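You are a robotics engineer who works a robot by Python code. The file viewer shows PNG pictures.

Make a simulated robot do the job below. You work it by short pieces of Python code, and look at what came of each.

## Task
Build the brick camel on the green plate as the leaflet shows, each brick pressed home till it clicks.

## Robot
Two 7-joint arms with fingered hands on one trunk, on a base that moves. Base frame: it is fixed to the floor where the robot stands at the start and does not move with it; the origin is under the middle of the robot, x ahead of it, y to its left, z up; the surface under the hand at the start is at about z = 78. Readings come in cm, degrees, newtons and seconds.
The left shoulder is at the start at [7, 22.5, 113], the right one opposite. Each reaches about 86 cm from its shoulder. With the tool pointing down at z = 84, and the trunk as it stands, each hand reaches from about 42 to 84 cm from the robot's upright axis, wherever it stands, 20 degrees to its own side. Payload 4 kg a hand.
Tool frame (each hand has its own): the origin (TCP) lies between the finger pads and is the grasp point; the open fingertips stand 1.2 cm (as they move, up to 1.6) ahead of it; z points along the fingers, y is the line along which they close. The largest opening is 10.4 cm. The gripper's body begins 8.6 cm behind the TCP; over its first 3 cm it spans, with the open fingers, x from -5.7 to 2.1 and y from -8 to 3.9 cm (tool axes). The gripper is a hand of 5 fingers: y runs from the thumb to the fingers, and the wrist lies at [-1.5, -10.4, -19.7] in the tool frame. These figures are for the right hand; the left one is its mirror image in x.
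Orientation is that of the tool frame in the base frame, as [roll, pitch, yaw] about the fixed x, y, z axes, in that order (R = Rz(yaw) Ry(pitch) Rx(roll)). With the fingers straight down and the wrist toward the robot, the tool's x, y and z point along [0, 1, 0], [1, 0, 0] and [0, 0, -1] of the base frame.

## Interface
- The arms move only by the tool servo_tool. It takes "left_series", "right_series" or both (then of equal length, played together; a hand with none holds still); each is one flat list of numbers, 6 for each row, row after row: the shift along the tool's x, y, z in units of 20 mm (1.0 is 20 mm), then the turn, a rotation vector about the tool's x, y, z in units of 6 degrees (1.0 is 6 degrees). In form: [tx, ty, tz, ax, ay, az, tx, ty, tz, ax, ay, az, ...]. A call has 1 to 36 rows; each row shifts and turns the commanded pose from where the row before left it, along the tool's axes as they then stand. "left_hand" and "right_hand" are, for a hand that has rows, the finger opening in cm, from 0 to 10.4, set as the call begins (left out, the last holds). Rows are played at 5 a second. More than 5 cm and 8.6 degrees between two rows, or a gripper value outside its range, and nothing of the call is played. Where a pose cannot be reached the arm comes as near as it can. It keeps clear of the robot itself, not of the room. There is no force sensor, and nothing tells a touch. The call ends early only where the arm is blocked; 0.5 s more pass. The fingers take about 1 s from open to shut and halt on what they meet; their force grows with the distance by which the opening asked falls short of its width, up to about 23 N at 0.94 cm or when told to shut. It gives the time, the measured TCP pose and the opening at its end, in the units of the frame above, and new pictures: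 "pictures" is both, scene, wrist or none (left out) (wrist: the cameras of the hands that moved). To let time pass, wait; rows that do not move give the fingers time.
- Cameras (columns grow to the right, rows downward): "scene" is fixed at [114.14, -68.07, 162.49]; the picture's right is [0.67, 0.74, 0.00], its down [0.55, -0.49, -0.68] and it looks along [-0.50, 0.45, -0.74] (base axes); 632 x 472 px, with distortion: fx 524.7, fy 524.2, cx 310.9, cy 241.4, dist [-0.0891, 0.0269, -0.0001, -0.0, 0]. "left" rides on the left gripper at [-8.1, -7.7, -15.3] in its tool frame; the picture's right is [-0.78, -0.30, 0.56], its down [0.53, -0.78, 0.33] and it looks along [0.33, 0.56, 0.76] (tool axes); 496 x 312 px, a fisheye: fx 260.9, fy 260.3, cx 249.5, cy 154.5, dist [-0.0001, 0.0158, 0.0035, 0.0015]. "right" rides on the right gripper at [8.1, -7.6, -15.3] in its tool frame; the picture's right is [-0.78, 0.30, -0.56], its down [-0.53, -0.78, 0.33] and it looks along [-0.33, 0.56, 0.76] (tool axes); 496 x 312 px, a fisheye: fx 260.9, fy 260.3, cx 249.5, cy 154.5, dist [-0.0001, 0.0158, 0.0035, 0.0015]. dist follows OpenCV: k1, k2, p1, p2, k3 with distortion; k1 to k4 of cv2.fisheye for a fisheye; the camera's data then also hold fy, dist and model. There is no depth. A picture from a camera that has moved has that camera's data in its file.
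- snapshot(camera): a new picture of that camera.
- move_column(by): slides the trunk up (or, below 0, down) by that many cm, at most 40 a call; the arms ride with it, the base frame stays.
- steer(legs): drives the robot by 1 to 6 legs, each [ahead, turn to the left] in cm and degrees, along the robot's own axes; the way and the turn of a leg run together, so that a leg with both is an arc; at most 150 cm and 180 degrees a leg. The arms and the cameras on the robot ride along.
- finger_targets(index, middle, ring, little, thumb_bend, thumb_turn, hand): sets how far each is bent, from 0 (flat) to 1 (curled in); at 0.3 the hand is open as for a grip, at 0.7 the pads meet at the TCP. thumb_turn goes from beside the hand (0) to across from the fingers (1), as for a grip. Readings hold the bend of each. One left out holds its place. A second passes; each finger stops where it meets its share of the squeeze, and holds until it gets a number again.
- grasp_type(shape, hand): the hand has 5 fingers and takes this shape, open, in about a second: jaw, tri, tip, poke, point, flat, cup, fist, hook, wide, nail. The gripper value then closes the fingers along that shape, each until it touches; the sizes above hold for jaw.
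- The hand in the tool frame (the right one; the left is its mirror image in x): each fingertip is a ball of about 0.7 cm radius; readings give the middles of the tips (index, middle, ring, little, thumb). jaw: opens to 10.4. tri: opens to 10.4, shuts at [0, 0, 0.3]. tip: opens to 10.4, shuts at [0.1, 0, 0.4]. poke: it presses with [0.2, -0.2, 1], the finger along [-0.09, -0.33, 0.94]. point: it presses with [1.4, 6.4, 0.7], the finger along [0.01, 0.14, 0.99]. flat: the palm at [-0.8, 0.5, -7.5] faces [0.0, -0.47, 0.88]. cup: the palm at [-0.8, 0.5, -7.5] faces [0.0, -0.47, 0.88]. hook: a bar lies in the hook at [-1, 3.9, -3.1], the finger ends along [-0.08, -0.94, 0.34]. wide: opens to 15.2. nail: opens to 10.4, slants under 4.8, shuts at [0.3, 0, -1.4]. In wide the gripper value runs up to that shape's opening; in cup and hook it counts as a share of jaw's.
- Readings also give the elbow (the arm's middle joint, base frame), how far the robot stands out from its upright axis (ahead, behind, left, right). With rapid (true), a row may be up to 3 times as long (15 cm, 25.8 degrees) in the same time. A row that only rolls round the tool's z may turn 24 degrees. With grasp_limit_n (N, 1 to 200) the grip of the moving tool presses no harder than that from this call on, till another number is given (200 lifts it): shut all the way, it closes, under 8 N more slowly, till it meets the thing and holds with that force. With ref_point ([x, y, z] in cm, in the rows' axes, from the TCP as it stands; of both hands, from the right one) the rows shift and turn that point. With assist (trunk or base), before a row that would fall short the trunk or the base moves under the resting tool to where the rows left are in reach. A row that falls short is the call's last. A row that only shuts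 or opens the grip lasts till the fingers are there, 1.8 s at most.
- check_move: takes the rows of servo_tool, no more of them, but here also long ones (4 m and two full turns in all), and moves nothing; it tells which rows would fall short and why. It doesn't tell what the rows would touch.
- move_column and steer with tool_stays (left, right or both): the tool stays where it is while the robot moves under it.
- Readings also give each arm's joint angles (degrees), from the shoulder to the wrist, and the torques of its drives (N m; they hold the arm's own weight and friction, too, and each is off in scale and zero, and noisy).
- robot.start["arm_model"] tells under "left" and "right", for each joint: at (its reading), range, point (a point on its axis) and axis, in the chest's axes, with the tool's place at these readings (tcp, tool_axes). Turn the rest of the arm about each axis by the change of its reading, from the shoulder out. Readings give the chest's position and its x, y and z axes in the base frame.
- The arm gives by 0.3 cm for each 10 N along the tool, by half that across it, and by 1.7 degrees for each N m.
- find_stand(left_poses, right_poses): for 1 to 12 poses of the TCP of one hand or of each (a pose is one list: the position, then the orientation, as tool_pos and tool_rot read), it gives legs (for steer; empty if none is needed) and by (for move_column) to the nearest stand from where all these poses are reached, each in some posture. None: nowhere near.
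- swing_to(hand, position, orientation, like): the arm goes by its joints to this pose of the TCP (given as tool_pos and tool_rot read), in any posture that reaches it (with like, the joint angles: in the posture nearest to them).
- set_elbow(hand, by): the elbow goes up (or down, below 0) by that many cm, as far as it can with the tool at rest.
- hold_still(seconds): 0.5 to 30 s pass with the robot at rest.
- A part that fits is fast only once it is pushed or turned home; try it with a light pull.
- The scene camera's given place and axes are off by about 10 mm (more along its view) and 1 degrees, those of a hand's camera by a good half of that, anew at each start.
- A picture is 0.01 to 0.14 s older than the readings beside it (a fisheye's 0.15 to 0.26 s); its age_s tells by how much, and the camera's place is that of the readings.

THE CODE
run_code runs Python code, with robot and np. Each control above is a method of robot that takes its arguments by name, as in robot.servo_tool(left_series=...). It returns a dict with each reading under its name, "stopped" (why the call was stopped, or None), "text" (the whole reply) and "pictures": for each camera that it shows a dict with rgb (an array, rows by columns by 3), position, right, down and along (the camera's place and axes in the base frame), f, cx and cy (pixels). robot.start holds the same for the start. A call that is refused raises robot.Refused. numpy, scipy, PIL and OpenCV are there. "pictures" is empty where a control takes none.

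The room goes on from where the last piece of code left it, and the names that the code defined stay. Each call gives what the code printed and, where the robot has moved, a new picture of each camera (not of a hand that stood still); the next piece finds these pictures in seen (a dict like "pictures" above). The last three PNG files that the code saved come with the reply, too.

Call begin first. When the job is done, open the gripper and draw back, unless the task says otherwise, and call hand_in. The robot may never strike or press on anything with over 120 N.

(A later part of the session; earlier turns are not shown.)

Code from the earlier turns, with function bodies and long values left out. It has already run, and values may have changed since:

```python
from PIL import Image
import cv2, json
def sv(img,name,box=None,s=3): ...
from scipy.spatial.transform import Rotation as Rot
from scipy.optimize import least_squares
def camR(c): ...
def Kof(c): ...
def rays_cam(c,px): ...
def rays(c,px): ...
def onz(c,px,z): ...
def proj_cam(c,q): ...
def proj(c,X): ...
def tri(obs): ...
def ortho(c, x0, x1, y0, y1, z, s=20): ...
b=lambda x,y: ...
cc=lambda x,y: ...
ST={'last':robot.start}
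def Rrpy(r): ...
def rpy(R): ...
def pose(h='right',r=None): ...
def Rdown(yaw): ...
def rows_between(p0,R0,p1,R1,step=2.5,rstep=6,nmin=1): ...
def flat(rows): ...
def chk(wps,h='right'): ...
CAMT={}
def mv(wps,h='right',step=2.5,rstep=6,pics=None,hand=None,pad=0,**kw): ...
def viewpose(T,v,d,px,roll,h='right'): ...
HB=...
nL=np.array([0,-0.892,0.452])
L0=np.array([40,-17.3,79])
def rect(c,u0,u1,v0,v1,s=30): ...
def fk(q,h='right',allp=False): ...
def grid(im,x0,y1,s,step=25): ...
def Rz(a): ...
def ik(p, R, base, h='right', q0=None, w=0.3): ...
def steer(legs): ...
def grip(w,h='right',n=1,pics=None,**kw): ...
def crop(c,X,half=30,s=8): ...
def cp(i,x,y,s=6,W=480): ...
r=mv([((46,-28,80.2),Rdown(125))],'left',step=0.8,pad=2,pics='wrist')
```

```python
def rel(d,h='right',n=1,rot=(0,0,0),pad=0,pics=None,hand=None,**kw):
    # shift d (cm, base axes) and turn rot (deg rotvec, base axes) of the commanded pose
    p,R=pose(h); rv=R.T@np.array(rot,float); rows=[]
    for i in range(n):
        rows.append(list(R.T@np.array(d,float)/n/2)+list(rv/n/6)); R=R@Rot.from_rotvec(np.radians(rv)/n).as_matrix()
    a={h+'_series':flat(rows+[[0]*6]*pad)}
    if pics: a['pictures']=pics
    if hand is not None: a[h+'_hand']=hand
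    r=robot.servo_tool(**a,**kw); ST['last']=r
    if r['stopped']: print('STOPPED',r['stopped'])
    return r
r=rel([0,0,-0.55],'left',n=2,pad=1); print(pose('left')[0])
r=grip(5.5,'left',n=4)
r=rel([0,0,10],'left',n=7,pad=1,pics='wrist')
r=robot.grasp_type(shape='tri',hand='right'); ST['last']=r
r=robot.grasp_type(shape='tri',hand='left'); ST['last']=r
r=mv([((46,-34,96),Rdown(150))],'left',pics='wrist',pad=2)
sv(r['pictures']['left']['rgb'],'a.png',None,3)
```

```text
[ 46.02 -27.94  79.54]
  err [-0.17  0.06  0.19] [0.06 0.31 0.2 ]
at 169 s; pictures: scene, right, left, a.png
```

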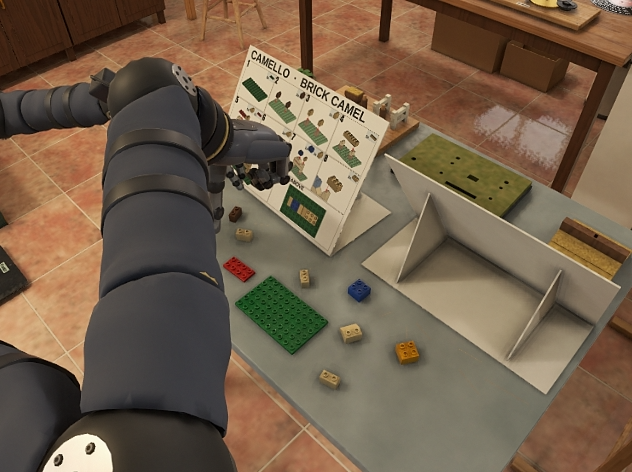

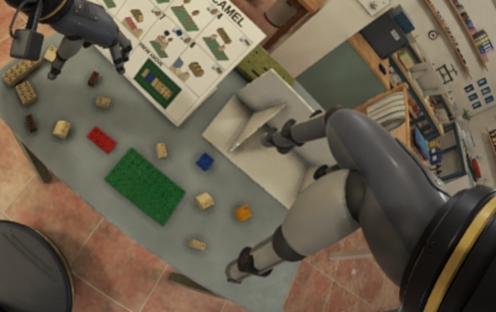

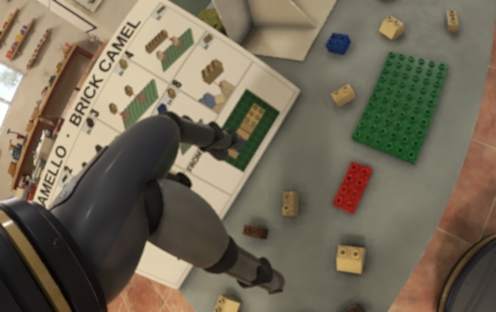

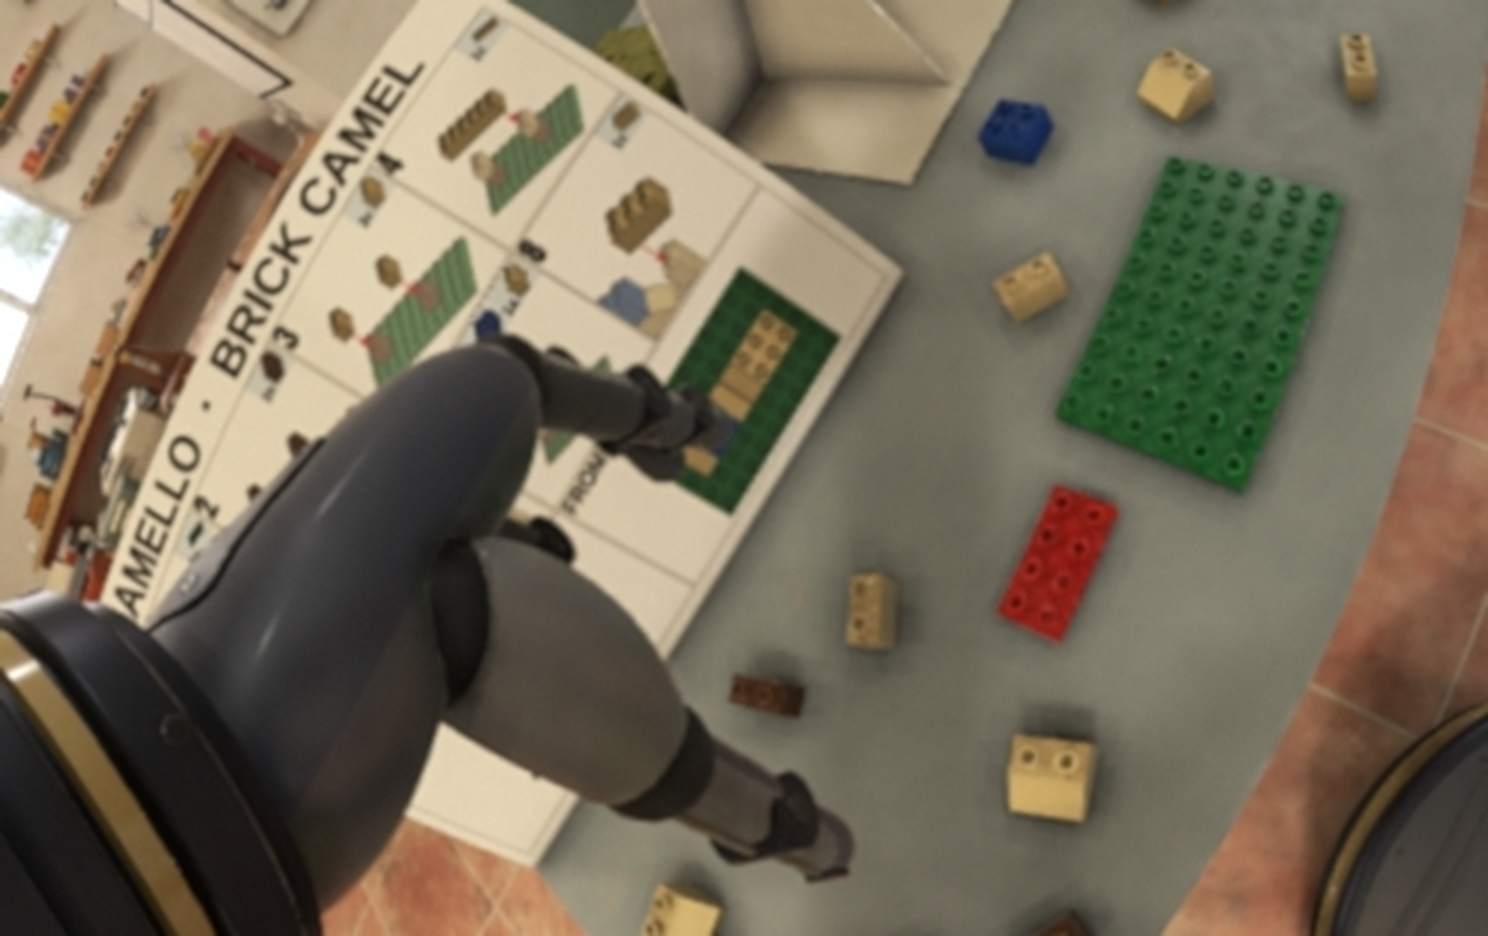

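```python
HBl=HB*[-1,1,1]
p,R=viewpose([29,-11.5,90.5],-nL,27,(370,130),0,'left')
print(p,rpy(R),((HBl@R.T+p-L0)@nL).min(),(HBl@R.T+p)[:,2].min())
print(chk([(p,R)],'left')); print(ik(p,R,(50.5,-88.7,91.6,126.2),'left',q0=ST['last']['left_joint angles']))
```

```text
[ 19.32 -22.12  93.87] [ 143.89    7.38 -170.01] 6.592871966543412 88.26917878867974
every row is in reach
left fingertips at the last pose, as now bent (base frame): [[19.1, -17.3, 96.9], [17.3, -17.5, 96.7], [17.2, -26.5, 97.4], [16.1, -27.1, 97.7], [20.8, -26.8, 90.0]]
(array([ 19.85,  33.3 , -24.64,  93.74, -10.66, -38.06,  58.72]), np.float64(8.990594243252297e-05), np.float64(50.25672431805614))
at 172 s; pictures: scene
```

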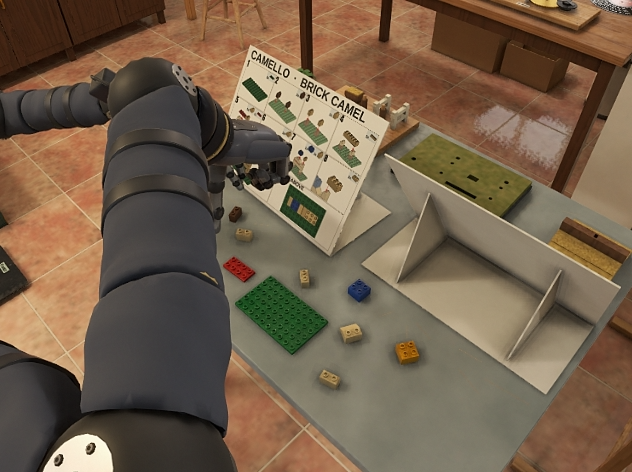

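```python
r=mv([(p,R)],'left',pics='wrist',pad=2)
Image.fromarray(rect(r['pictures']['left'],18,48,-2,28,45)).save('a.png')
```

```text
at 177 s; pictures: scene, left, a.png
```

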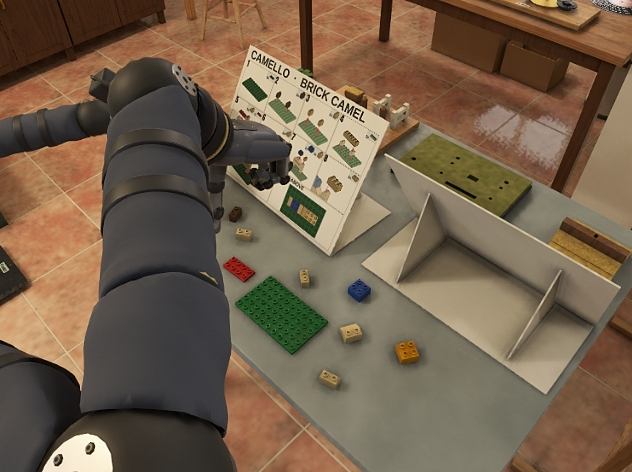

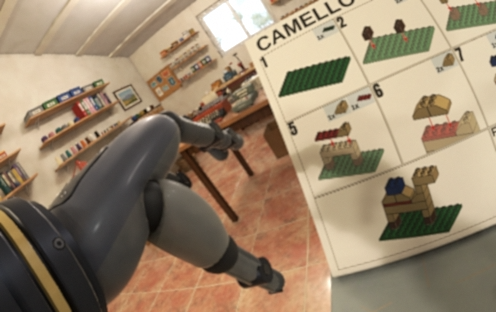

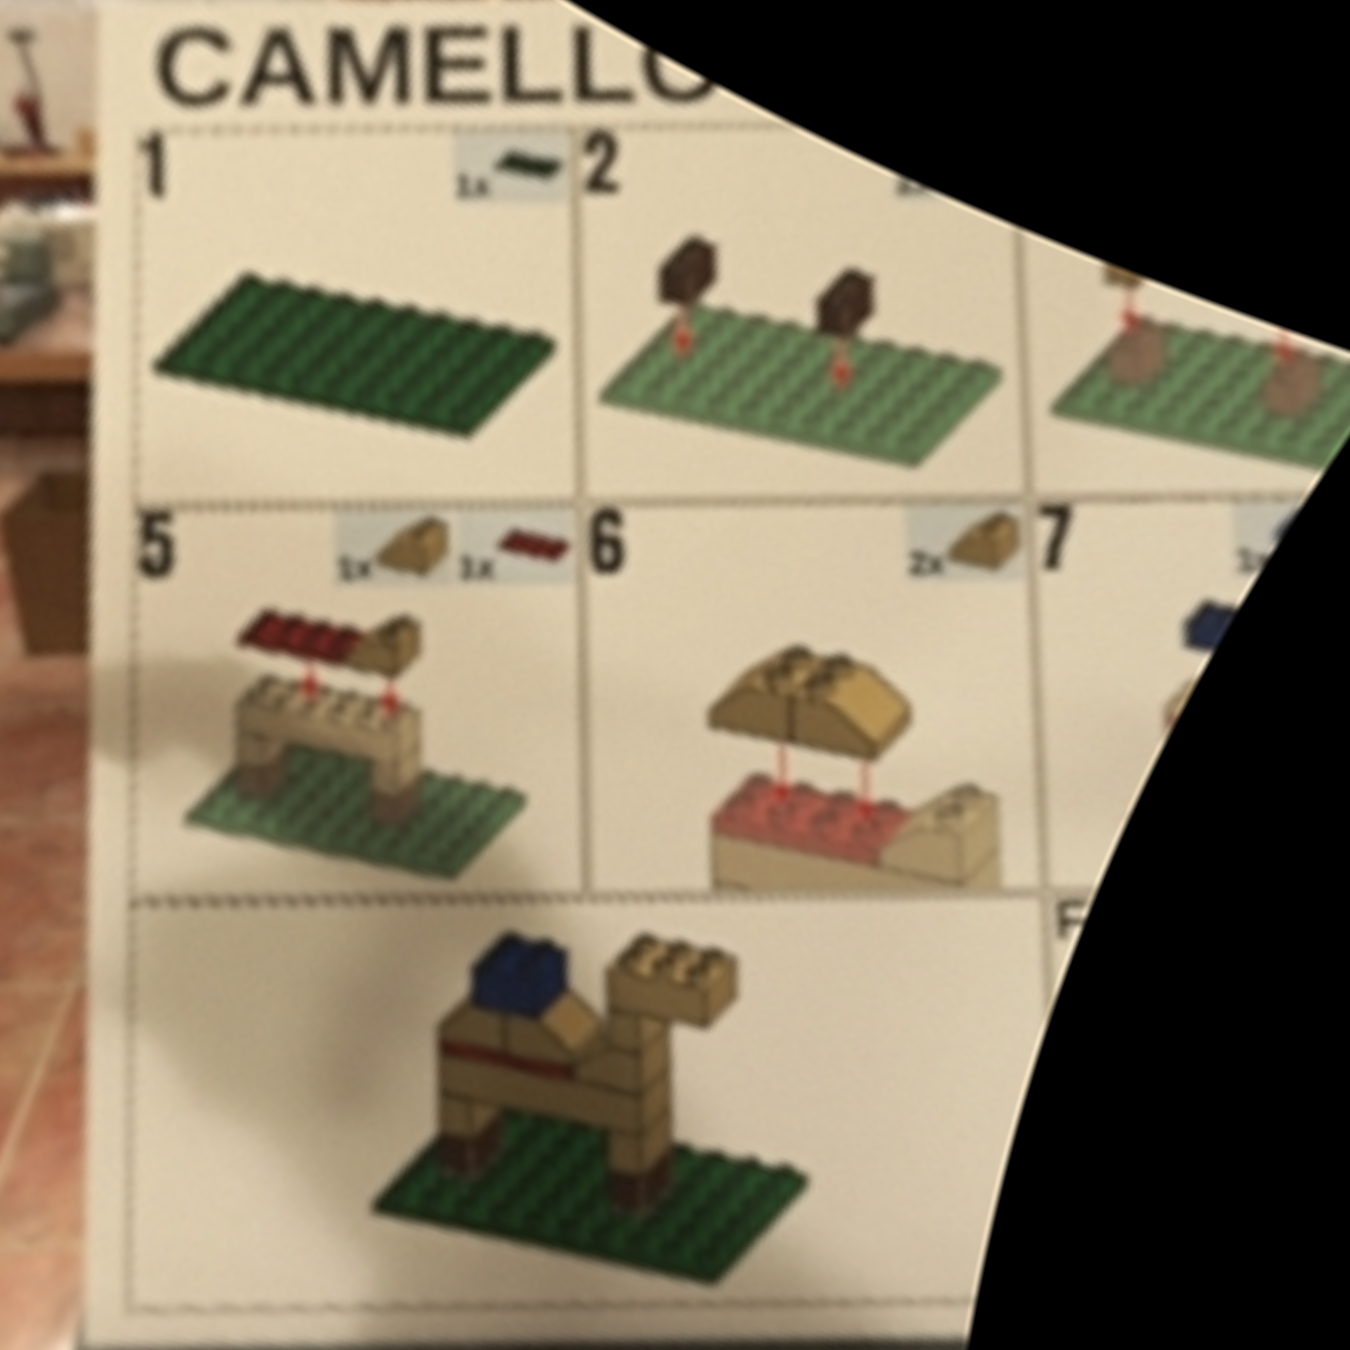

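```python
r=mv([((20,-42,105),Rdown(170))],'left')
def shot(r,h):
    c=dict(r['pictures'][h]); c['tp'],c['tR']=pose(h,r); c['h']=h; c['q']=r[h+'_joint angles']; return c
r=mv([((73,-40,95),Rdown(190))],'right'); print(r['right_joint angles'])
r=grip(5,'right')
CV=[]
def tilt(yaw,ax=0,ay=0): return Rdown(yaw)@Rot.from_euler('xy',[ax,ay],degrees=True).as_matrix()
for p,R in [((73,-38,88),tilt(180)),((70,-35,84),tilt(182)),((72,-33,86),tilt(150)),((70,-36,88),tilt(180,15,-15)),((72,-38,86),tilt(180,-15,10)),((69,-32,86),tilt(215)),((66,-31,88),tilt(245)),((66,-32,84),tilt(272)),((68,-30,88),tilt(272,10,-15)),((64,-29,91),tilt(265,-10,10))]:
    r=mv([(p,R)],'right',pics='wrist',pad=3); CV.append(shot(r,'right')); print(r['right_joint angles'])
ims=[c['rgb'] for c in CV]
Image.fromarray(np.vstack([np.hstack(ims[0:3]),np.hstack(ims[3:6]),np.hstack(ims[6:9])])).save('a.png')
Image.fromarray(np.vstack([ortho(CV[i],57,79,-43,-27,78.9,45) for i in (1,7)])).save('b.png')
```

```text
[-62.0, 128.7, 30.2, 124.6, 31.9, -40.7, 95.7]
  err [ 0.04 -0.45  1.21] [-0.   0.1  1.4]
[-66.2, 146.6, 19.0, 117.4, 18.0, -40.1, 129.8]
  err [ 2.98 -3.47  5.18] [-0.1 -0.  -0.6]
[-66.2, 146.6, 19.1, 117.5, 18.1, -40.1, 129.7]
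  err [ 1.07 -5.31  3.15] [-0.07  0.12 31.  ]
[-66.3, 146.6, 19.2, 117.3, 18.5, -40.3, 129.8]
  err [ 3.09 -2.3   1.32] [14.07 14.56  3.02]
[-66.3, 147.2, 19.6, 116.9, 20.6, -40.1, 128.3]
  err [ 1.08 -0.27  3.3 ] [-14.97  -9.87   2.34]
[-66.5, 146.6, 19.3, 117.2, 18.3, -40.3, 130.0]
  err [ 3.97 -6.1   3.23] [ -0.1    0.29 -32.5 ]
[-66.5, 146.5, 19.3, 116.6, 17.6, -39.0, 129.1]
  err [ 5.84 -5.77  1.09] [ -0.01  -0.15 -51.3 ]
[-66.6, 146.4, 19.2, 112.8, 12.0, -29.8, 123.9]
  err [ 5.77 -4.69  5.12] [ -0.06  -0.09 -75.7 ]
[-66.8, 146.6, 18.9, 111.9, 9.6, -27.8, 124.1]
  err [ 3.49 -6.15  1.21] [ -6.37  16.66 -67.84]
[-66.7, 146.8, 18.8, 110.3, 6.8, -24.4, 121.3]
  err [ 6.55 -6.23 -1.37] [  2.89 -13.51 -52.95]
[-66.4, 146.6, 18.8, 106.2, -5.6, -14.6, 127.0]
at 192 s; pictures: scene, right, left, a.png, b.png
```

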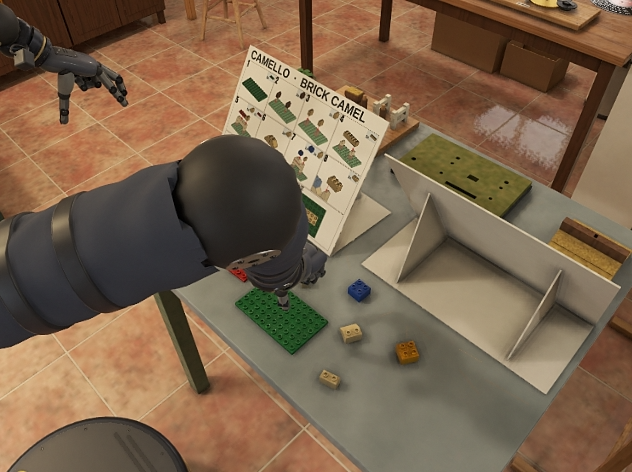

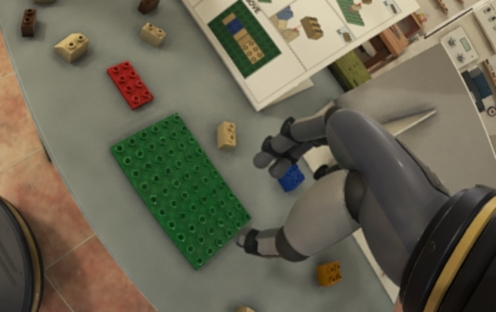

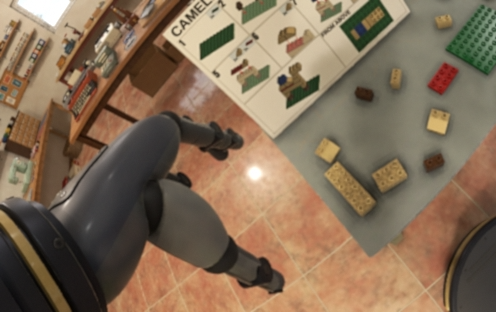

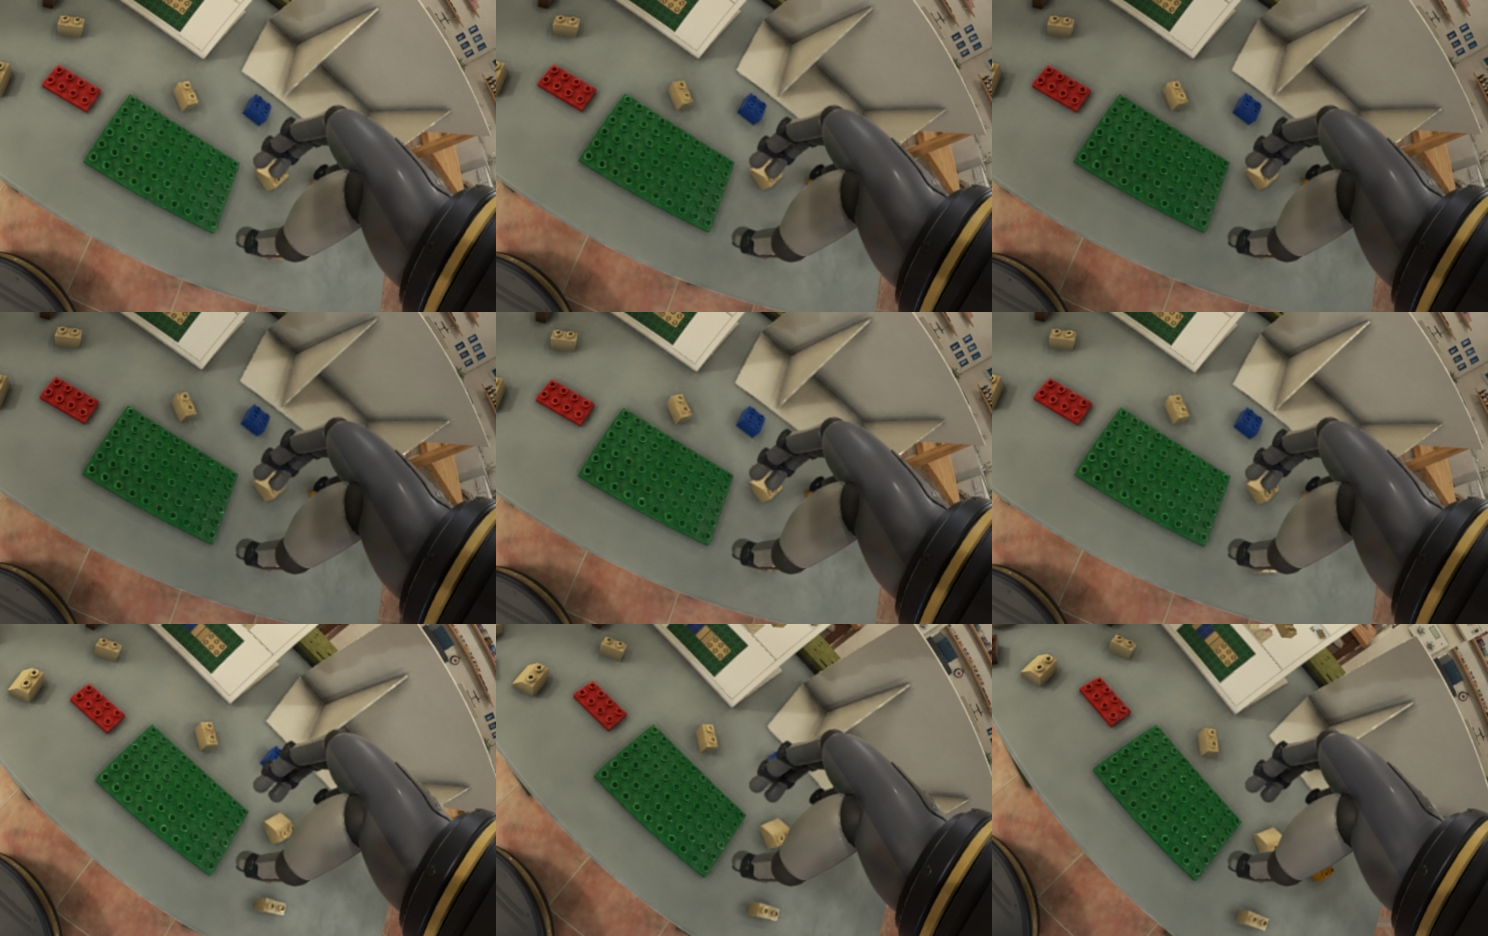

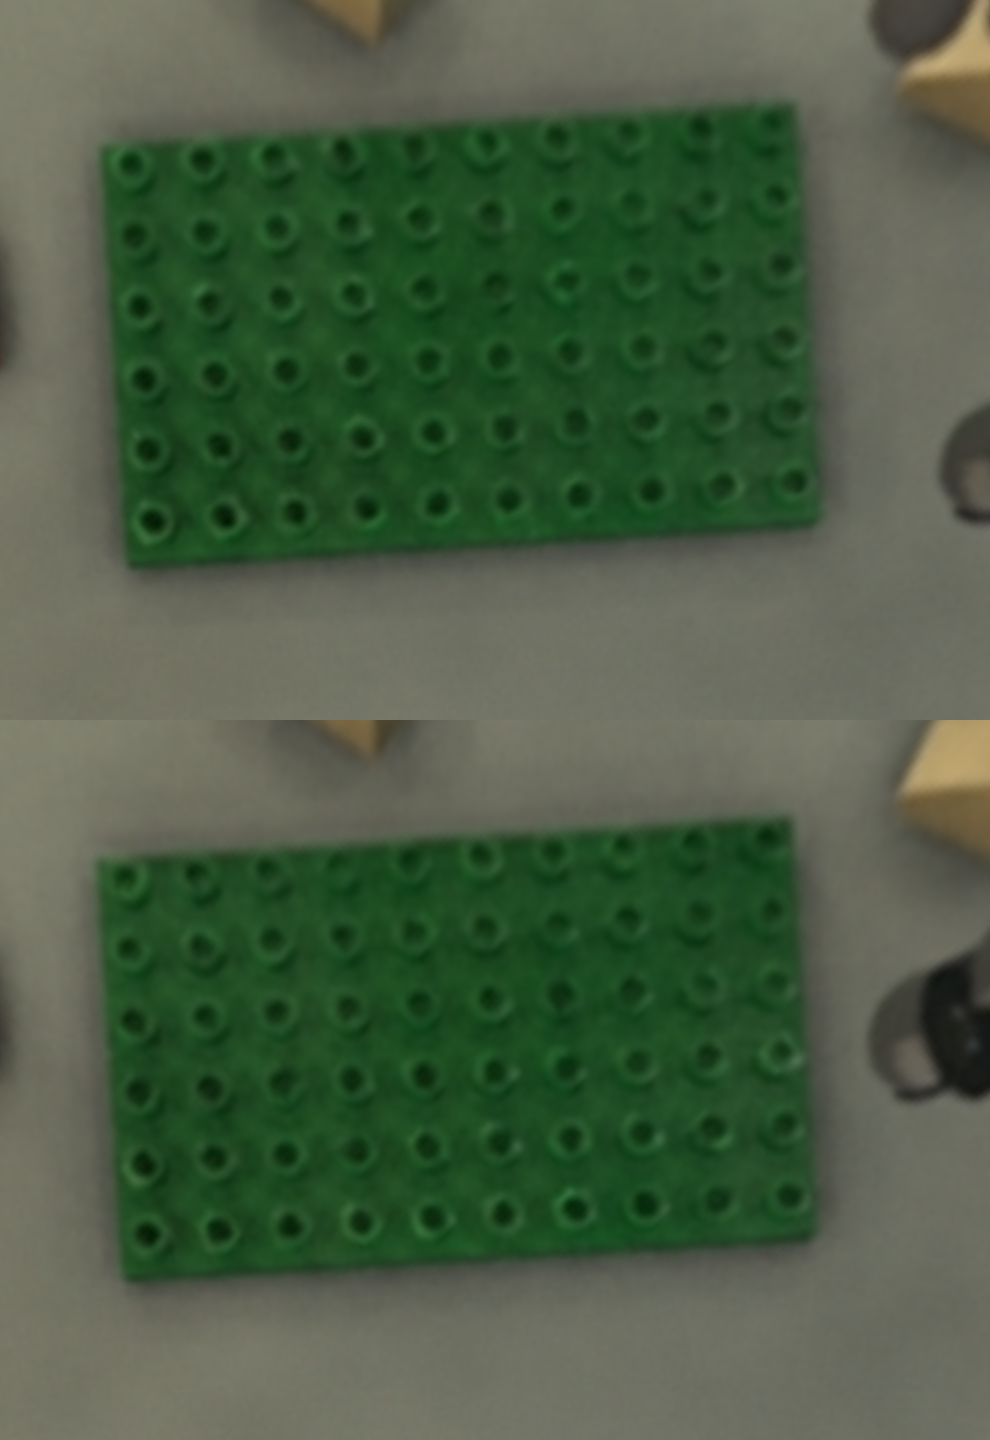

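```python
BASE=(50.52,-88.73,91.65,126.2)
r=mv([((73,-42,100),Rdown(195)),((76,-48,112),Rdown(190))],'right'); print(r['right_joint angles'],r['right_elbow'])
for p,yaw in [((76,-48,112),190),((67,-35,82),182),((67,-35,82),272),((61,-35,82),272),((25,-38,80),182),((25,-38,80),272),((83,-37,80),200)]:
    q,e,m=ik(p,Rdown(yaw),BASE); print(p,yaw,q.round(0),round(e,2),round(m),fk(q,allp=True)[2][3]@Rz(BASE[2]).T+[BASE[0],BASE[1],BASE[3]])
```

```text
[-3.4, 146.3, -6.0, 142.2, 67.2, -17.5, 80.0] [91.14, -77.11, 153.46]
(76, -48, 112) 190 [ 82.  83. -67. 142.  72. -76.  52.] 0.01 2 [105.14 -74.33 126.15]
(67, -35, 82) 182 [ 20.  31. -39. 102.  12. -69.  42.] 0.0 42 [ 88.41 -69.44  99.51]
(67, -35, 82) 272 [ 42.  35. -51.  72.  88. -70. -73.] 0.01 45 [ 90.02 -61.16 106.25]
(61, -35, 82) 272 [ 41.  28. -49.  73.  80. -71. -67.] 0.01 44 [ 86.36 -60.22 104.48]
(25, -38, 80) 182 [ 52. -23. -90.  46.  15. -66.  85.] 1.47 0 [ 57.41 -58.29 107.89]
(25, -38, 80) 272 [ 60. -23. -89.  23.  99. -44. -59.] 0.52 0 [ 57.34 -56.01 111.23]
(83, -37, 80) 200 [  5.  43. -14.  95.  46. -52.  -6.] 0.0 49 [ 94.73 -76.55 101.91]
at 195 s; pictures: scene, right
```

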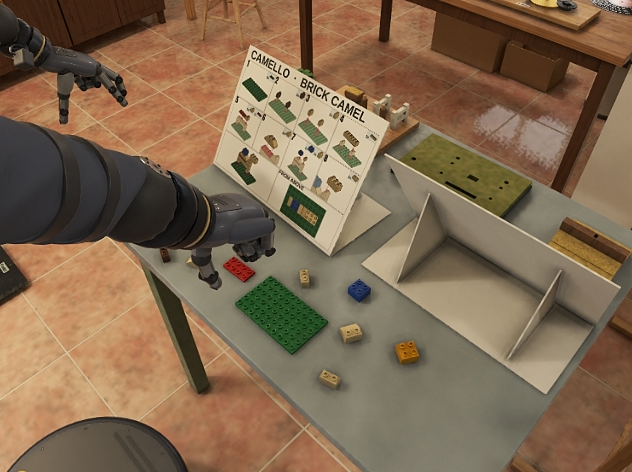

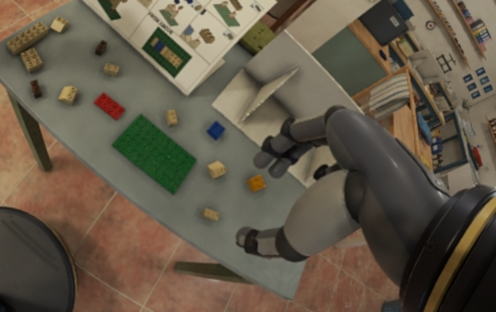

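```python
q,e,m=ik((80,-42,104),Rdown(195),BASE); print(q,e,m)
r=robot.swing_to(hand='right',position=[80,-42,104],orientation=[180,0,-165],like=[float(x) for x in q]); ST['last']=r
print(r['stopped'],r['right_joint angles'],r['right_elbow'],r['right_tool_pos'],r['right_tool_rot'])
tests=[((67,-35,82),182),((67,-35,88),272),((61,-35,80),272),((25,-38,80),272),((25,-28,80),200),((30,-39,80),175),((38,-25,80),130),((83,-37,80),200),((79,-27,80),160),((79,-27,80),250)]
for base in [(50.5,-88.7,110,126),(42,-86,90,122),(38,-84,90,122),(38,-84,90,117),(34,-84,90,122)]:
    out=[]
    for p,yaw in tests:
        q,e,m=ik(p,Rdown(yaw),base); out.append(round(m) if e<0.3 else -1)
    print(base,out)
```

```text
[ 31.36  78.44 -31.6  128.16  62.69 -64.64  33.88] 0.005267294187050339 15.835345077364622
None [30.3, 77.7, -30.4, 128.1, 62.2, -65.4, 33.7] [104.72, -74.77, 120.05] [79.97, -41.97, 103.9] [-179.8, 0.0, -165.2]
(50.5, -88.7, 110, 126) [29, 48, 49, 31, 21, 26, 15, 41, 49, 49]
(42, -86, 90, 122) [33, 40, 44, 22, 13, 18, 10, 49, 51, 41]
(38, -84, 90, 122) [31, 39, 44, 28, 22, 21, 20, 51, 51, 39]
(38, -84, 90, 117) [25, 36, 41, 30, 24, 14, 20, 45, 48, 39]
(34, -84, 90, 122) [33, 37, 42, 35, 28, 23, 15, 56, 54, 34]
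at 198 s; pictures: scene, right
```

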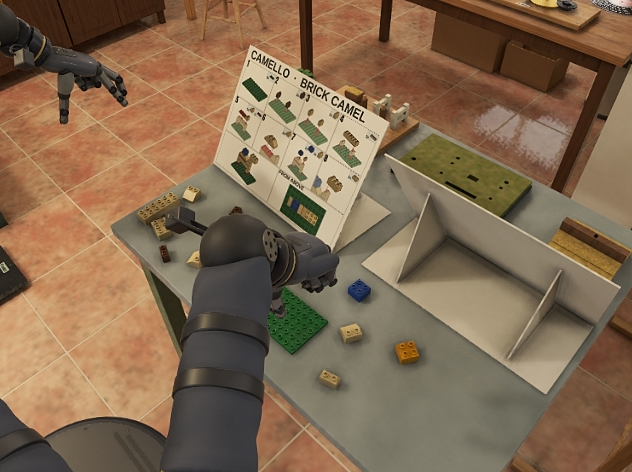

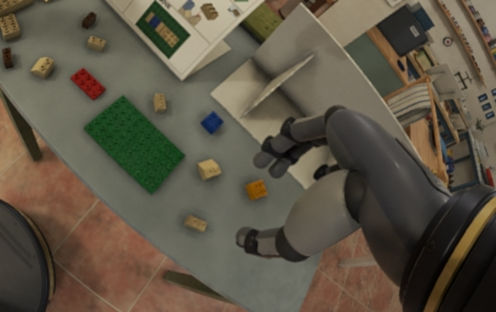

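```python
r=steer([[0,18]])
ax=np.array(r['chest axes']); BASE=(r['chest position'][0],r['chest position'][1],np.degrees(np.arctan2(ax[0,1],ax[0,0])),r['chest position'][2]); print(BASE)
class Short(Exception): pass
def mv(wps,h='right',step=2.5,rstep=6,pics=None,hand=None,pad=0,**kw):
    p,R=pose(h); rows=[]
    for p1,R1 in wps:
        p1=np.array(p1,float); rows+=rows_between(p,R,p1,R1,step,rstep); p,R=p1,R1
    rows+=[[0]*6]*pad
    while rows:
        a={h+'_series':flat(rows[:36])}; rows=rows[36:]
        if hand is not None: a[h+'_hand']=hand
        if pics and not rows: a['pictures']=pics
        r=robot.servo_tool(**a,**kw); ST['last']=r
        if r['stopped'] or 'out of reach' in r['text']: print(r['text']); raise Short(str(r['stopped']))
    q,Q=pose(h)
    e=q-p; er=np.degrees(Rot.from_matrix(Q@R.T).as_rotvec())
    if np.linalg.norm(e)>0.4 or np.linalg.norm(er)>1: print('  err',e,er)
    return r
r=mv([((72,-36,94),Rdown(205))]); print(r['right_joint angles'])
for p,R in [((73,-38,88),tilt(185)),((70,-35,84),tilt(182)),((72,-33,86),tilt(160)),((70,-36,88),tilt(185,15,-15)),((72,-38,86),tilt(185,-15,10)),((69,-32,86),tilt(215)),((66,-31,88),tilt(245)),((66,-32,84),tilt(272)),((68,-30,88),tilt(272,10,-15)),((64,-29,91),tilt(265,-10,10)),((63,-31,86),tilt(300)),((62,-34,83),tilt(272))]:
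    r=mv([(p,R)],'right',pics='wrist',pad=3); CV.append(shot(r,'right')); print(r['right_joint angles'])
ims=[c['rgb'] for c in CV[10:]]
Image.fromarray(np.vstack([np.hstack(ims[i:i+3]) for i in (0,3,6,9)])).save('a.png')
```

```text
None [50.47, -88.74, 109.2] [55.6, 27.0, 61.3, 62.1] [50.36, -88.8, 126.47]
(50.36, -88.8, np.float64(109.24488928453563), 126.47)
[12.6, 92.1, -39.6, 124.4, 46.0, -37.7, 49.6]
[7.2, 83.4, -44.0, 125.5, 20.1, -52.2, 81.5]
[11.4, 69.5, -44.7, 116.4, 18.5, -57.6, 75.4]
[14.6, 63.7, -40.3, 115.4, 19.1, -77.2, 86.8]
[27.7, 61.5, -47.2, 115.5, 33.9, -88.0, 56.8]
[-8.3, 82.8, -42.4, 123.0, -20.3, -43.4, 117.2]
[27.5, 74.9, -55.8, 107.5, 50.3, -34.7, 27.6]
[37.1, 70.1, -57.5, 97.4, 89.8, -40.5, -31.2]
[38.0, 62.2, -57.7, 83.4, 106.7, -55.3, -72.2]
[40.5, 70.0, -59.6, 98.7, 85.1, -47.4, -56.6]
[42.6, 59.6, -51.6, 75.3, 117.8, -65.1, -66.6]
[48.4, 50.8, -59.2, 70.9, 105.0, -78.7, -92.8]
[35.9, 59.4, -57.4, 88.1, 99.9, -51.7, -64.8]
at 222 s; pictures: scene, right, left, a.png
```

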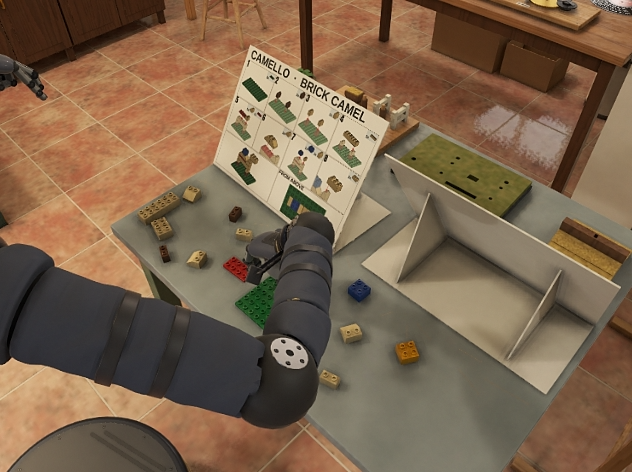

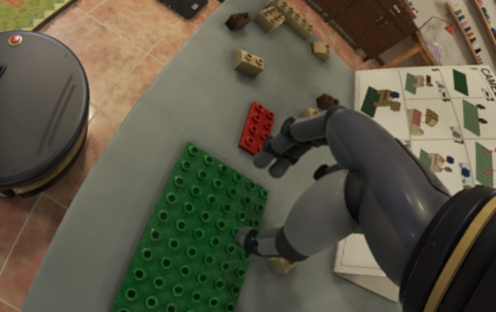

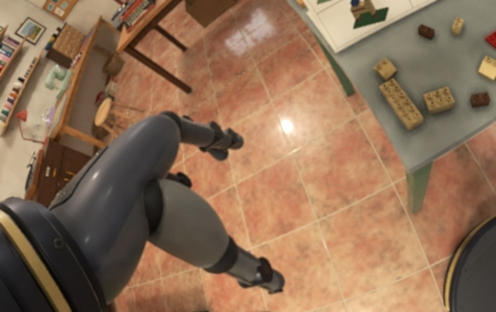

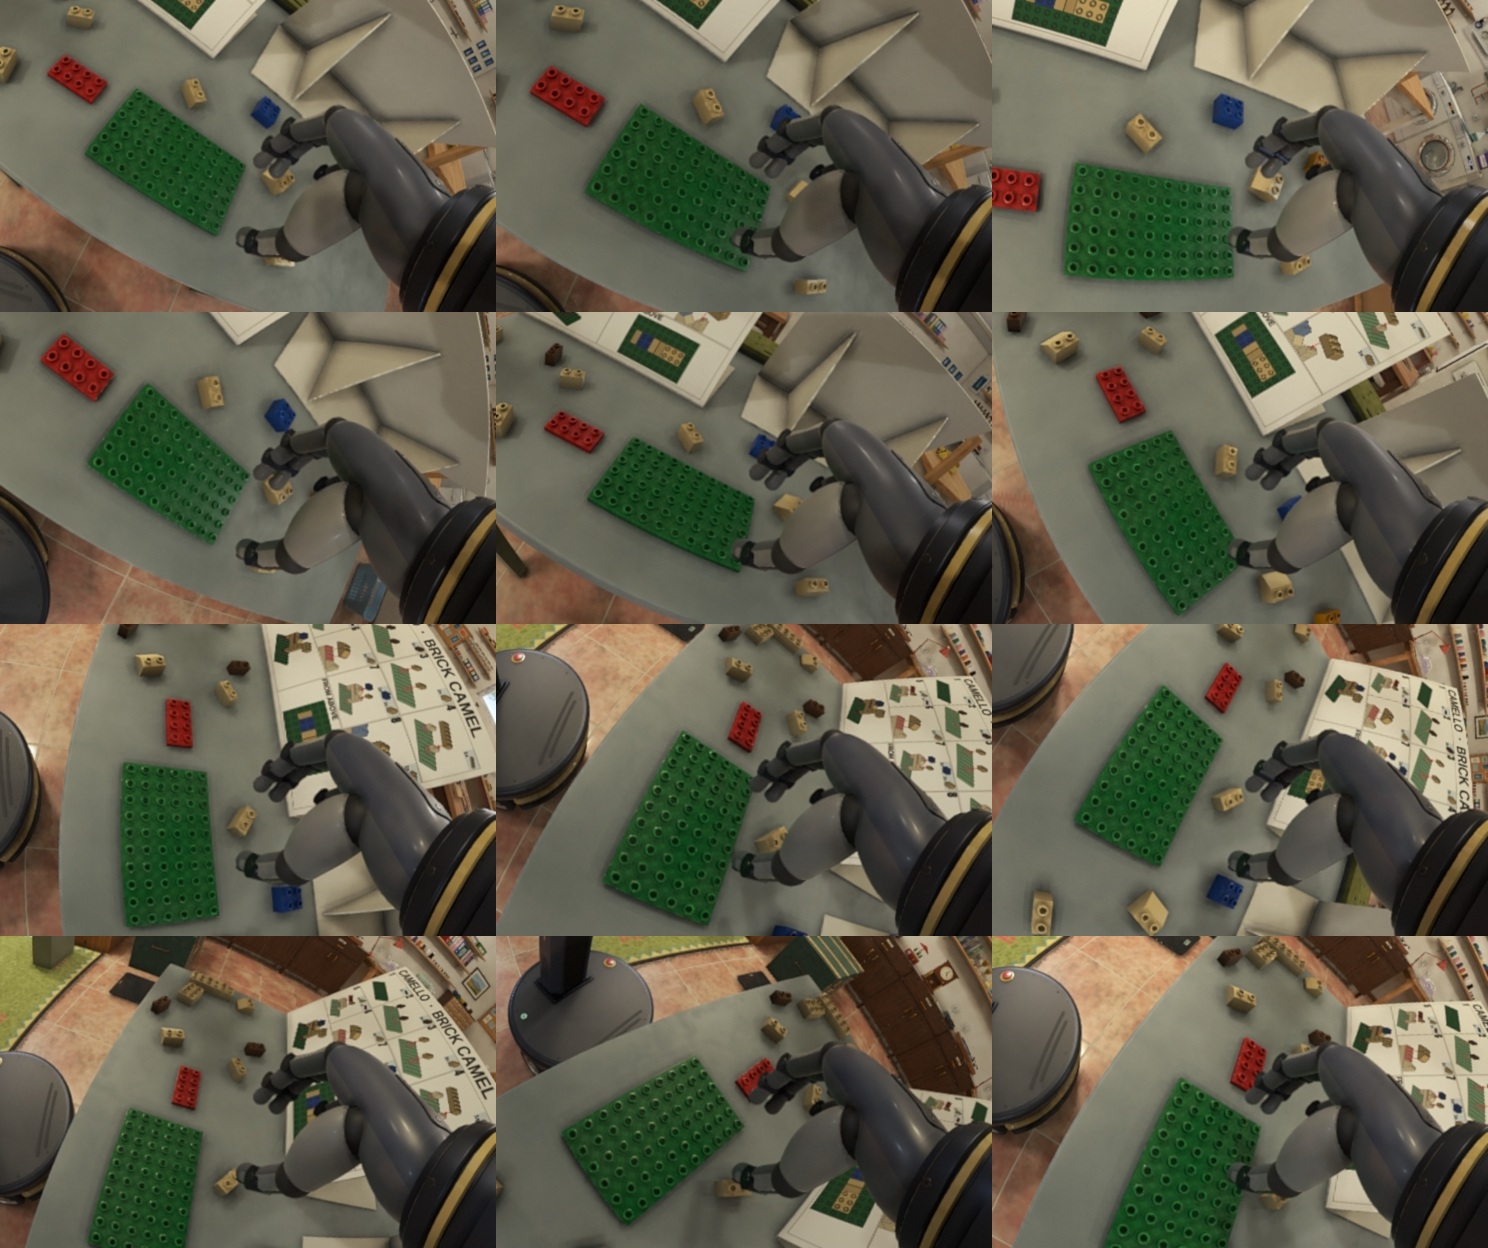

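```python
from scipy import ndimage as ndi
MOUNT={h:(CAMT[h][0].copy(),CAMT[h][1].copy()) for h in CAMT}
def cal(c):
    t,Rc=MOUNT[c['h']]; d=dict(c); R=c['tR']@Rc
    d['position']=c['tp']+c['tR']@t; d['right'],d['down'],d['along']=R.T; return d
PL=dict(x=67.2,y=-34.8,z=79.0,yaw=3.5,pitch=1.585)   # z = stud tops
GIJ=np.array([(i,j) for i in range(10) for j in range(6)])
def studs(pl): return np.c_[(GIJ-[4.5,2.5])*pl['pitch'],np.zeros(60)]@Rz(pl['yaw']).T+[pl['x'],pl['y'],pl['z']]
def sample(img,px,order=cv2.INTER_CUBIC):
    px=px.astype(np.float32); return cv2.remap(img,px[...,0],px[...,1],order,borderValue=0)
def plate_ortho(c,pl,s=25,m=2):
    us=np.arange(-8-m,8+m+1e-6,1/s); vs=np.arange(-4.8-m,4.8+m+1e-6,1/s); U,Vv=np.meshgrid(us,vs)
    X=np.stack([U,Vv,0*U],-1)@Rz(pl['yaw']).T+[pl['x'],pl['y'],pl['z']]
    return sample(c['rgb'].astype(np.float32),proj(c,X).reshape(*U.shape,2)),us,vs
def detect_studs(c,pl,win=0.55,thr=0.03):
    s=25; im,us,vs=plate_ortho(c,pl,s)
    g=np.log(im[...,1].clip(0)+8); green=(im[...,1]>1.25*im[...,0])&(im[...,1]>1.25*im[...,2])&(im[...,1]>15)
    yy,xx=np.mgrid[-15:16,-15:16]/s; rr=np.hypot(xx,yy)
    ring=np.exp(-((rr-0.39)/0.07)**2); cen=1/(1+np.exp((rr-0.22)/0.03)); k=ring/ring.sum()-cen/cen.sum()
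    resp=cv2.filter2D(g,-1,k.astype(np.float32)); gf=cv2.filter2D(green.astype(np.float32),-1,(rr<0.5).astype(np.float32)/(rr<0.5).sum())
    out=[];w=int(win*s)
    for n,(i,j) in enumerate(GIJ):
        u=int(round(((i-4.5)*pl['pitch']-us[0])*s)); v=int(round(((j-2.5)*pl['pitch']-vs[0])*s))
        sub=(resp*(gf>0.93))[v-w:v+w+1,u-w:u+w+1]; a,b2=np.unravel_index(sub.argmax(),sub.shape)
        if sub[a,b2]<thr or a in(0,2*w) or b2 in(0,2*w): continue
        V_,U_=v-w+a,u-w+b2
        if resp[V_,U_]<resp[V_-1:V_+2,U_-1:U_+2].max(): continue
        du=0.5*(resp[V_,U_-1]-resp[V_,U_+1])/(resp[V_,U_-1]-2*resp[V_,U_]+resp[V_,U_+1]); dv=0.5*(resp[V_-1,U_]-resp[V_+1,U_])/(resp[V_-1,U_]-2*resp[V_,U_]+resp[V_+1,U_])
        X=Rz(pl['yaw'])@[us[0]+(U_+du)/s,vs[0]+(V_+dv)/s,0]+[pl['x'],pl['y'],pl['z']]
        px=proj(c,X)[0]
        if 4<px[0]<491 and 4<px[1]<307: out.append((n,px[0],px[1],sub[a,b2]))
    return np.array(out)
ims=[]
for c in CV[10:]:
    d=cal(c); im,us,vs=plate_ortho(d,PL,18); im=np.clip(im*1.5,0,255).astype(np.uint8)
    for i,j in GIJ: cv2.circle(im,(int(((i-4.5)*PL['pitch']-us[0])*18),int(((j-2.5)*PL['pitch']-vs[0])*18)),1,(255,0,0),-1)
    ims.append(im[::-1])
Image.fromarray(np.vstack([np.hstack(ims[i:i+3]) for i in (0,3,6,9)])).save('a.png')
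```

```text
at 222 s; pictures: a.png
```

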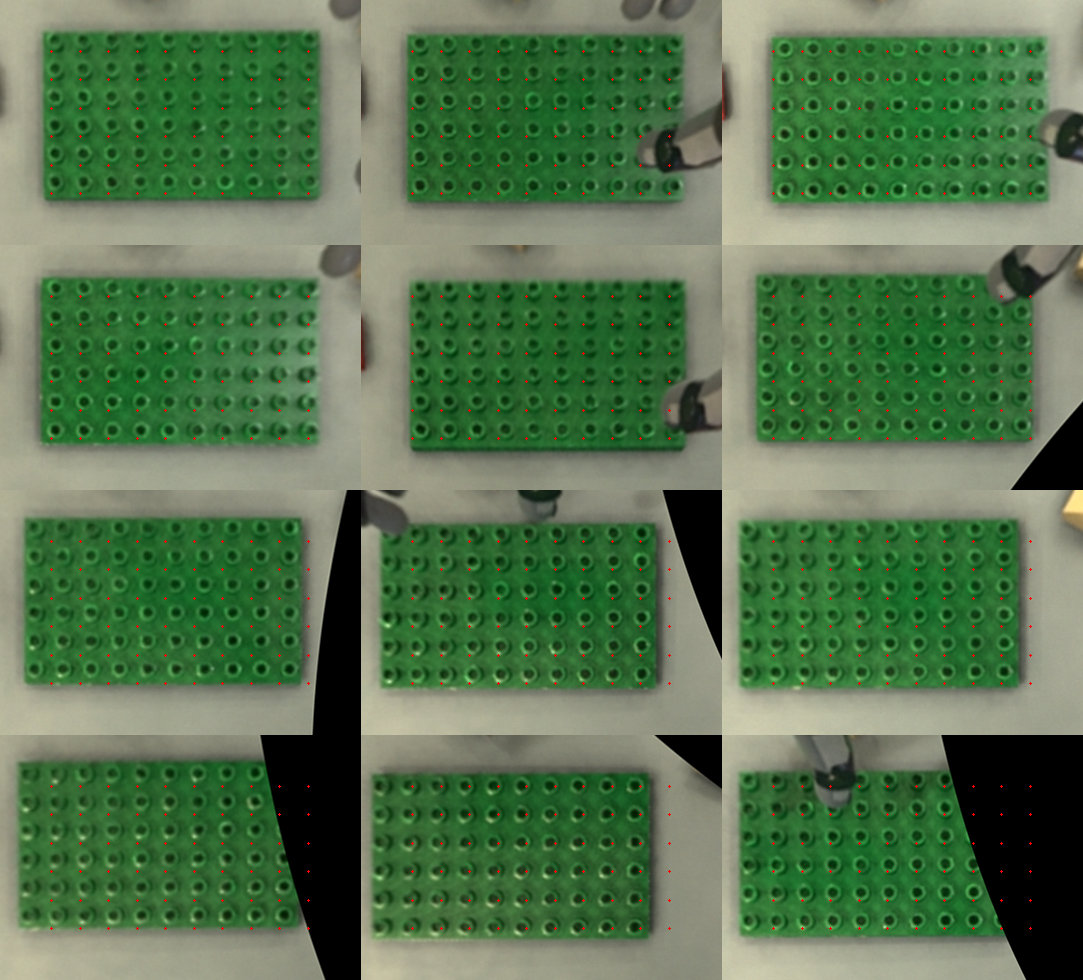

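```python
def coarse(c,pl):
    im,us,vs=plate_ortho(c,pl,25,3)
    green=(im[...,1]>1.3*im[...,0])&(im[...,1]>1.3*im[...,2])&(im[...,1]>15)
    lab,n=ndi.label(ndi.binary_opening(green,iterations=2)); green=lab==(np.bincount(lab.ravel())[1:].argmax()+1)
    cu=green.sum(0); cv_=green.sum(1)
    u0=us[np.where(cu>0.5*cu.max())[0][0]]; vv=vs[np.where(cv_>0.5*cv_.max())[0]]
    # base plane is lower than stud tops: shift away from the camera
    d=Rz(pl['yaw']).T@(np.array([pl['x'],pl['y'],pl['z']])-c['position']); sh=d[:2]/-d[2]*0.35
    off=np.array([u0+7.85,(vv[0]+vv[-1])/2])+sh
    q=dict(pl); o=Rz(pl['yaw'])[:2,:2]@off; q['x']+=o[0]; q['y']+=o[1]; return q
def bundle(views,h,pl,fixpl=False):
    t0,R0=MOUNT[h]; n=len(views)
    def un(x):
        q=dict(x=x[6],y=x[7],z=x[8],yaw=x[9],pitch=x[10])
        return t0+x[:3],R0@Rot.from_rotvec(np.radians(x[3:6])).as_matrix(),q
    def f(x,parts=False):
        t,Rc,q=un(x); X=studs(q); res=[]
        for k,c in enumerate(views):
            e=x[11+6*k:17+6*k]; R=Rot.from_rotvec(np.radians(e[3:])).as_matrix()@c['tR']; p=c['tp']+e[:3]
            D=c['det']; res.append(((proj_cam(c,(X[D[:,0].astype(int)]-(p+R@t))@(R@Rc))-D[:,1:3])/0.4).ravel())
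        if parts: return res
        pri=[(x[11:].reshape(-1,6)/[.07,.07,.07,.15,.15,.15]).ravel()]
        if fixpl: pri.append((x[6:11]-x0[6:11])/[.02,.02,.02,.05,.001])
        res=np.concatenate(res); res=res/(1+(res/2.5)**2)**0.25
        return np.concatenate([res]+pri)
    x0=np.r_[np.zeros(6),pl['x'],pl['y'],pl['z'],pl['yaw'],pl['pitch'],np.zeros(6*n)]
    s=least_squares(f,x0,x_scale='jac')
    sd=np.sqrt(np.diag(np.linalg.inv(s.jac.T@s.jac)))
    print('mount d',s.x[:6],'sd',sd[:11].round(3)); print('rms px',[round(float(np.sqrt(np.mean(r_**2))*0.4),2) for r_ in f(s.x,True)])
    return un(s.x)+(s.x[11:].reshape(-1,6),)
views=CV[9:]
for c in views:
    d=cal(c); c['det']=detect_studs(d,coarse(d,PL))
print([len(c['det']) for c in views])
t,Rc,PL,E=bundle(views,'right',PL); MOUNT['right']=(t,Rc); print(t,PL)
for c in views: c['det']=detect_studs(cal(c),PL,0.35)
print([len(c['det']) for c in views])
t,Rc,PL,E=bundle(views,'right',PL); MOUNT['right']=(t,Rc); print(t,PL); print(E)
```

```text
[59, 60, 56, 58, 54, 52, 58, 60, 59, 60, 55, 54, 49]
mount d [ 0.98 -0.88 -0.32 -0.41 -0.08  0.11] sd [0.06 0.07 0.15 0.19 0.12 0.24 0.03 0.03 0.13 0.31 0.01]
rms px [0.19, 0.15, 0.14, 0.13, 0.15, 0.12, 0.13, 0.13, 0.1, 0.12, 0.14, 0.09, 0.69]
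[  9.1   -8.57 -15.52] {'x': np.float64(66.57915641164941), 'y': np.float64(-35.198002311544045), 'z': np.float64(78.89530403229608), 'yaw': np.float64(3.433963000809765), 'pitch': np.float64(1.6043471051002212)}
[59, 60, 56, 59, 55, 50, 58, 60, 59, 60, 56, 54, 49]
mount d [ 0.    0.   -0.   -0.01  0.    0.02] sd [0.06 0.07 0.15 0.19 0.12 0.24 0.03 0.03 0.13 0.31 0.01]
rms px [0.19, 0.15, 0.14, 0.12, 0.15, 0.11, 0.12, 0.12, 0.11, 0.12, 0.14, 0.09, 0.22]
[  9.1   -8.57 -15.52] {'x': np.float64(66.57897864957974), 'y': np.float64(-35.19842131779619), 'z': np.float64(78.88939681138204), 'yaw': np.float64(3.412996501184109), 'pitch': np.float64(1.604747298884893)}
[[ 0.14 -0.03 -0.15 -0.12  0.05 -0.94]
 [ 0.11 -0.15  0.04 -0.14  0.02 -0.03]
 [-0.12  0.07 -0.07  0.   -0.05  0.15]
 [-0.03 -0.02  0.03  0.04 -0.    0.01]
 [ 0.03  0.07 -0.03  0.01 -0.04  0.23]
 [-0.11 -0.06  0.09  0.03  0.07  0.03]
 [ 0.02  0.12  0.02  0.02 -0.06  0.13]
 [-0.03  0.05  0.05  0.04 -0.03  0.15]
 [ 0.03 -0.01  0.07 -0.02  0.06  0.1 ]
 [ 0.   -0.06 -0.06 -0.09  0.03  0.09]
 [-0.1  -0.02 -0.06  0.03 -0.04 -0.07]
 [ 0.06 -0.01 -0.01  0.02 -0.03  0.19]
 [-0.01  0.05  0.07  0.02  0.04 -0.  ]]
at 222 s; pictures: none, as the robot has not moved
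```

```python
views=CV[10:]
t,Rc,PL,E=bundle(views,'right',PL); MOUNT['right']=(t,Rc); print(t,PL); print(E.std(0))
c=cal(CV[10]); tips=np.array(ST['last']['right_fingertips'])@c['tR'].T+c['tp']
im,(x0,y0)=crop(c,c['tp'],70,7); im=im.copy()
for t in tips[[0,1,4]]:
    u=(proj(c,t)[0]-[x0,y0]+.5)*7; rad=0.7/np.linalg.norm(t-c['position'])*261*7
    cv2.circle(im,tuple(u.astype(int).tolist()),int(rad),(0,255,0),1)
Image.fromarray(im).save('a.png')
print(ST['last']['right_fingertips'])
Image.fromarray(grid(ortho(cal(CV[16]),20,90,-50,-15,80,20),20,-15,20,5)).save('b.png')
```

```text
mount d [-0.02 -0.01  0.05  0.12 -0.04 -0.15] sd [0.06 0.07 0.15 0.2  0.13 0.25 0.03 0.03 0.13 0.32 0.01]
rms px [0.15, 0.13, 0.12, 0.14, 0.11, 0.12, 0.12, 0.1, 0.12, 0.15, 0.09, 0.22]
[  9.08  -8.58 -15.48] {'x': np.float64(66.58155799366233), 'y': np.float64(-35.206087928343614), 'z': np.float64(78.87903593669301), 'yaw': np.float64(3.5181421562516415), 'pitch': np.float64(1.6015046279222485)}
[0.07 0.07 0.05 0.05 0.05 0.09]
[[0.8, 3.27, 0.38], [-0.95, 3.26, 0.46], [-2.45, -0.69, -5.46], [-3.66, -0.8, -6.03], [-0.06, -3.3, 0.36]]
at 222 s; pictures: a.png, b.png
```

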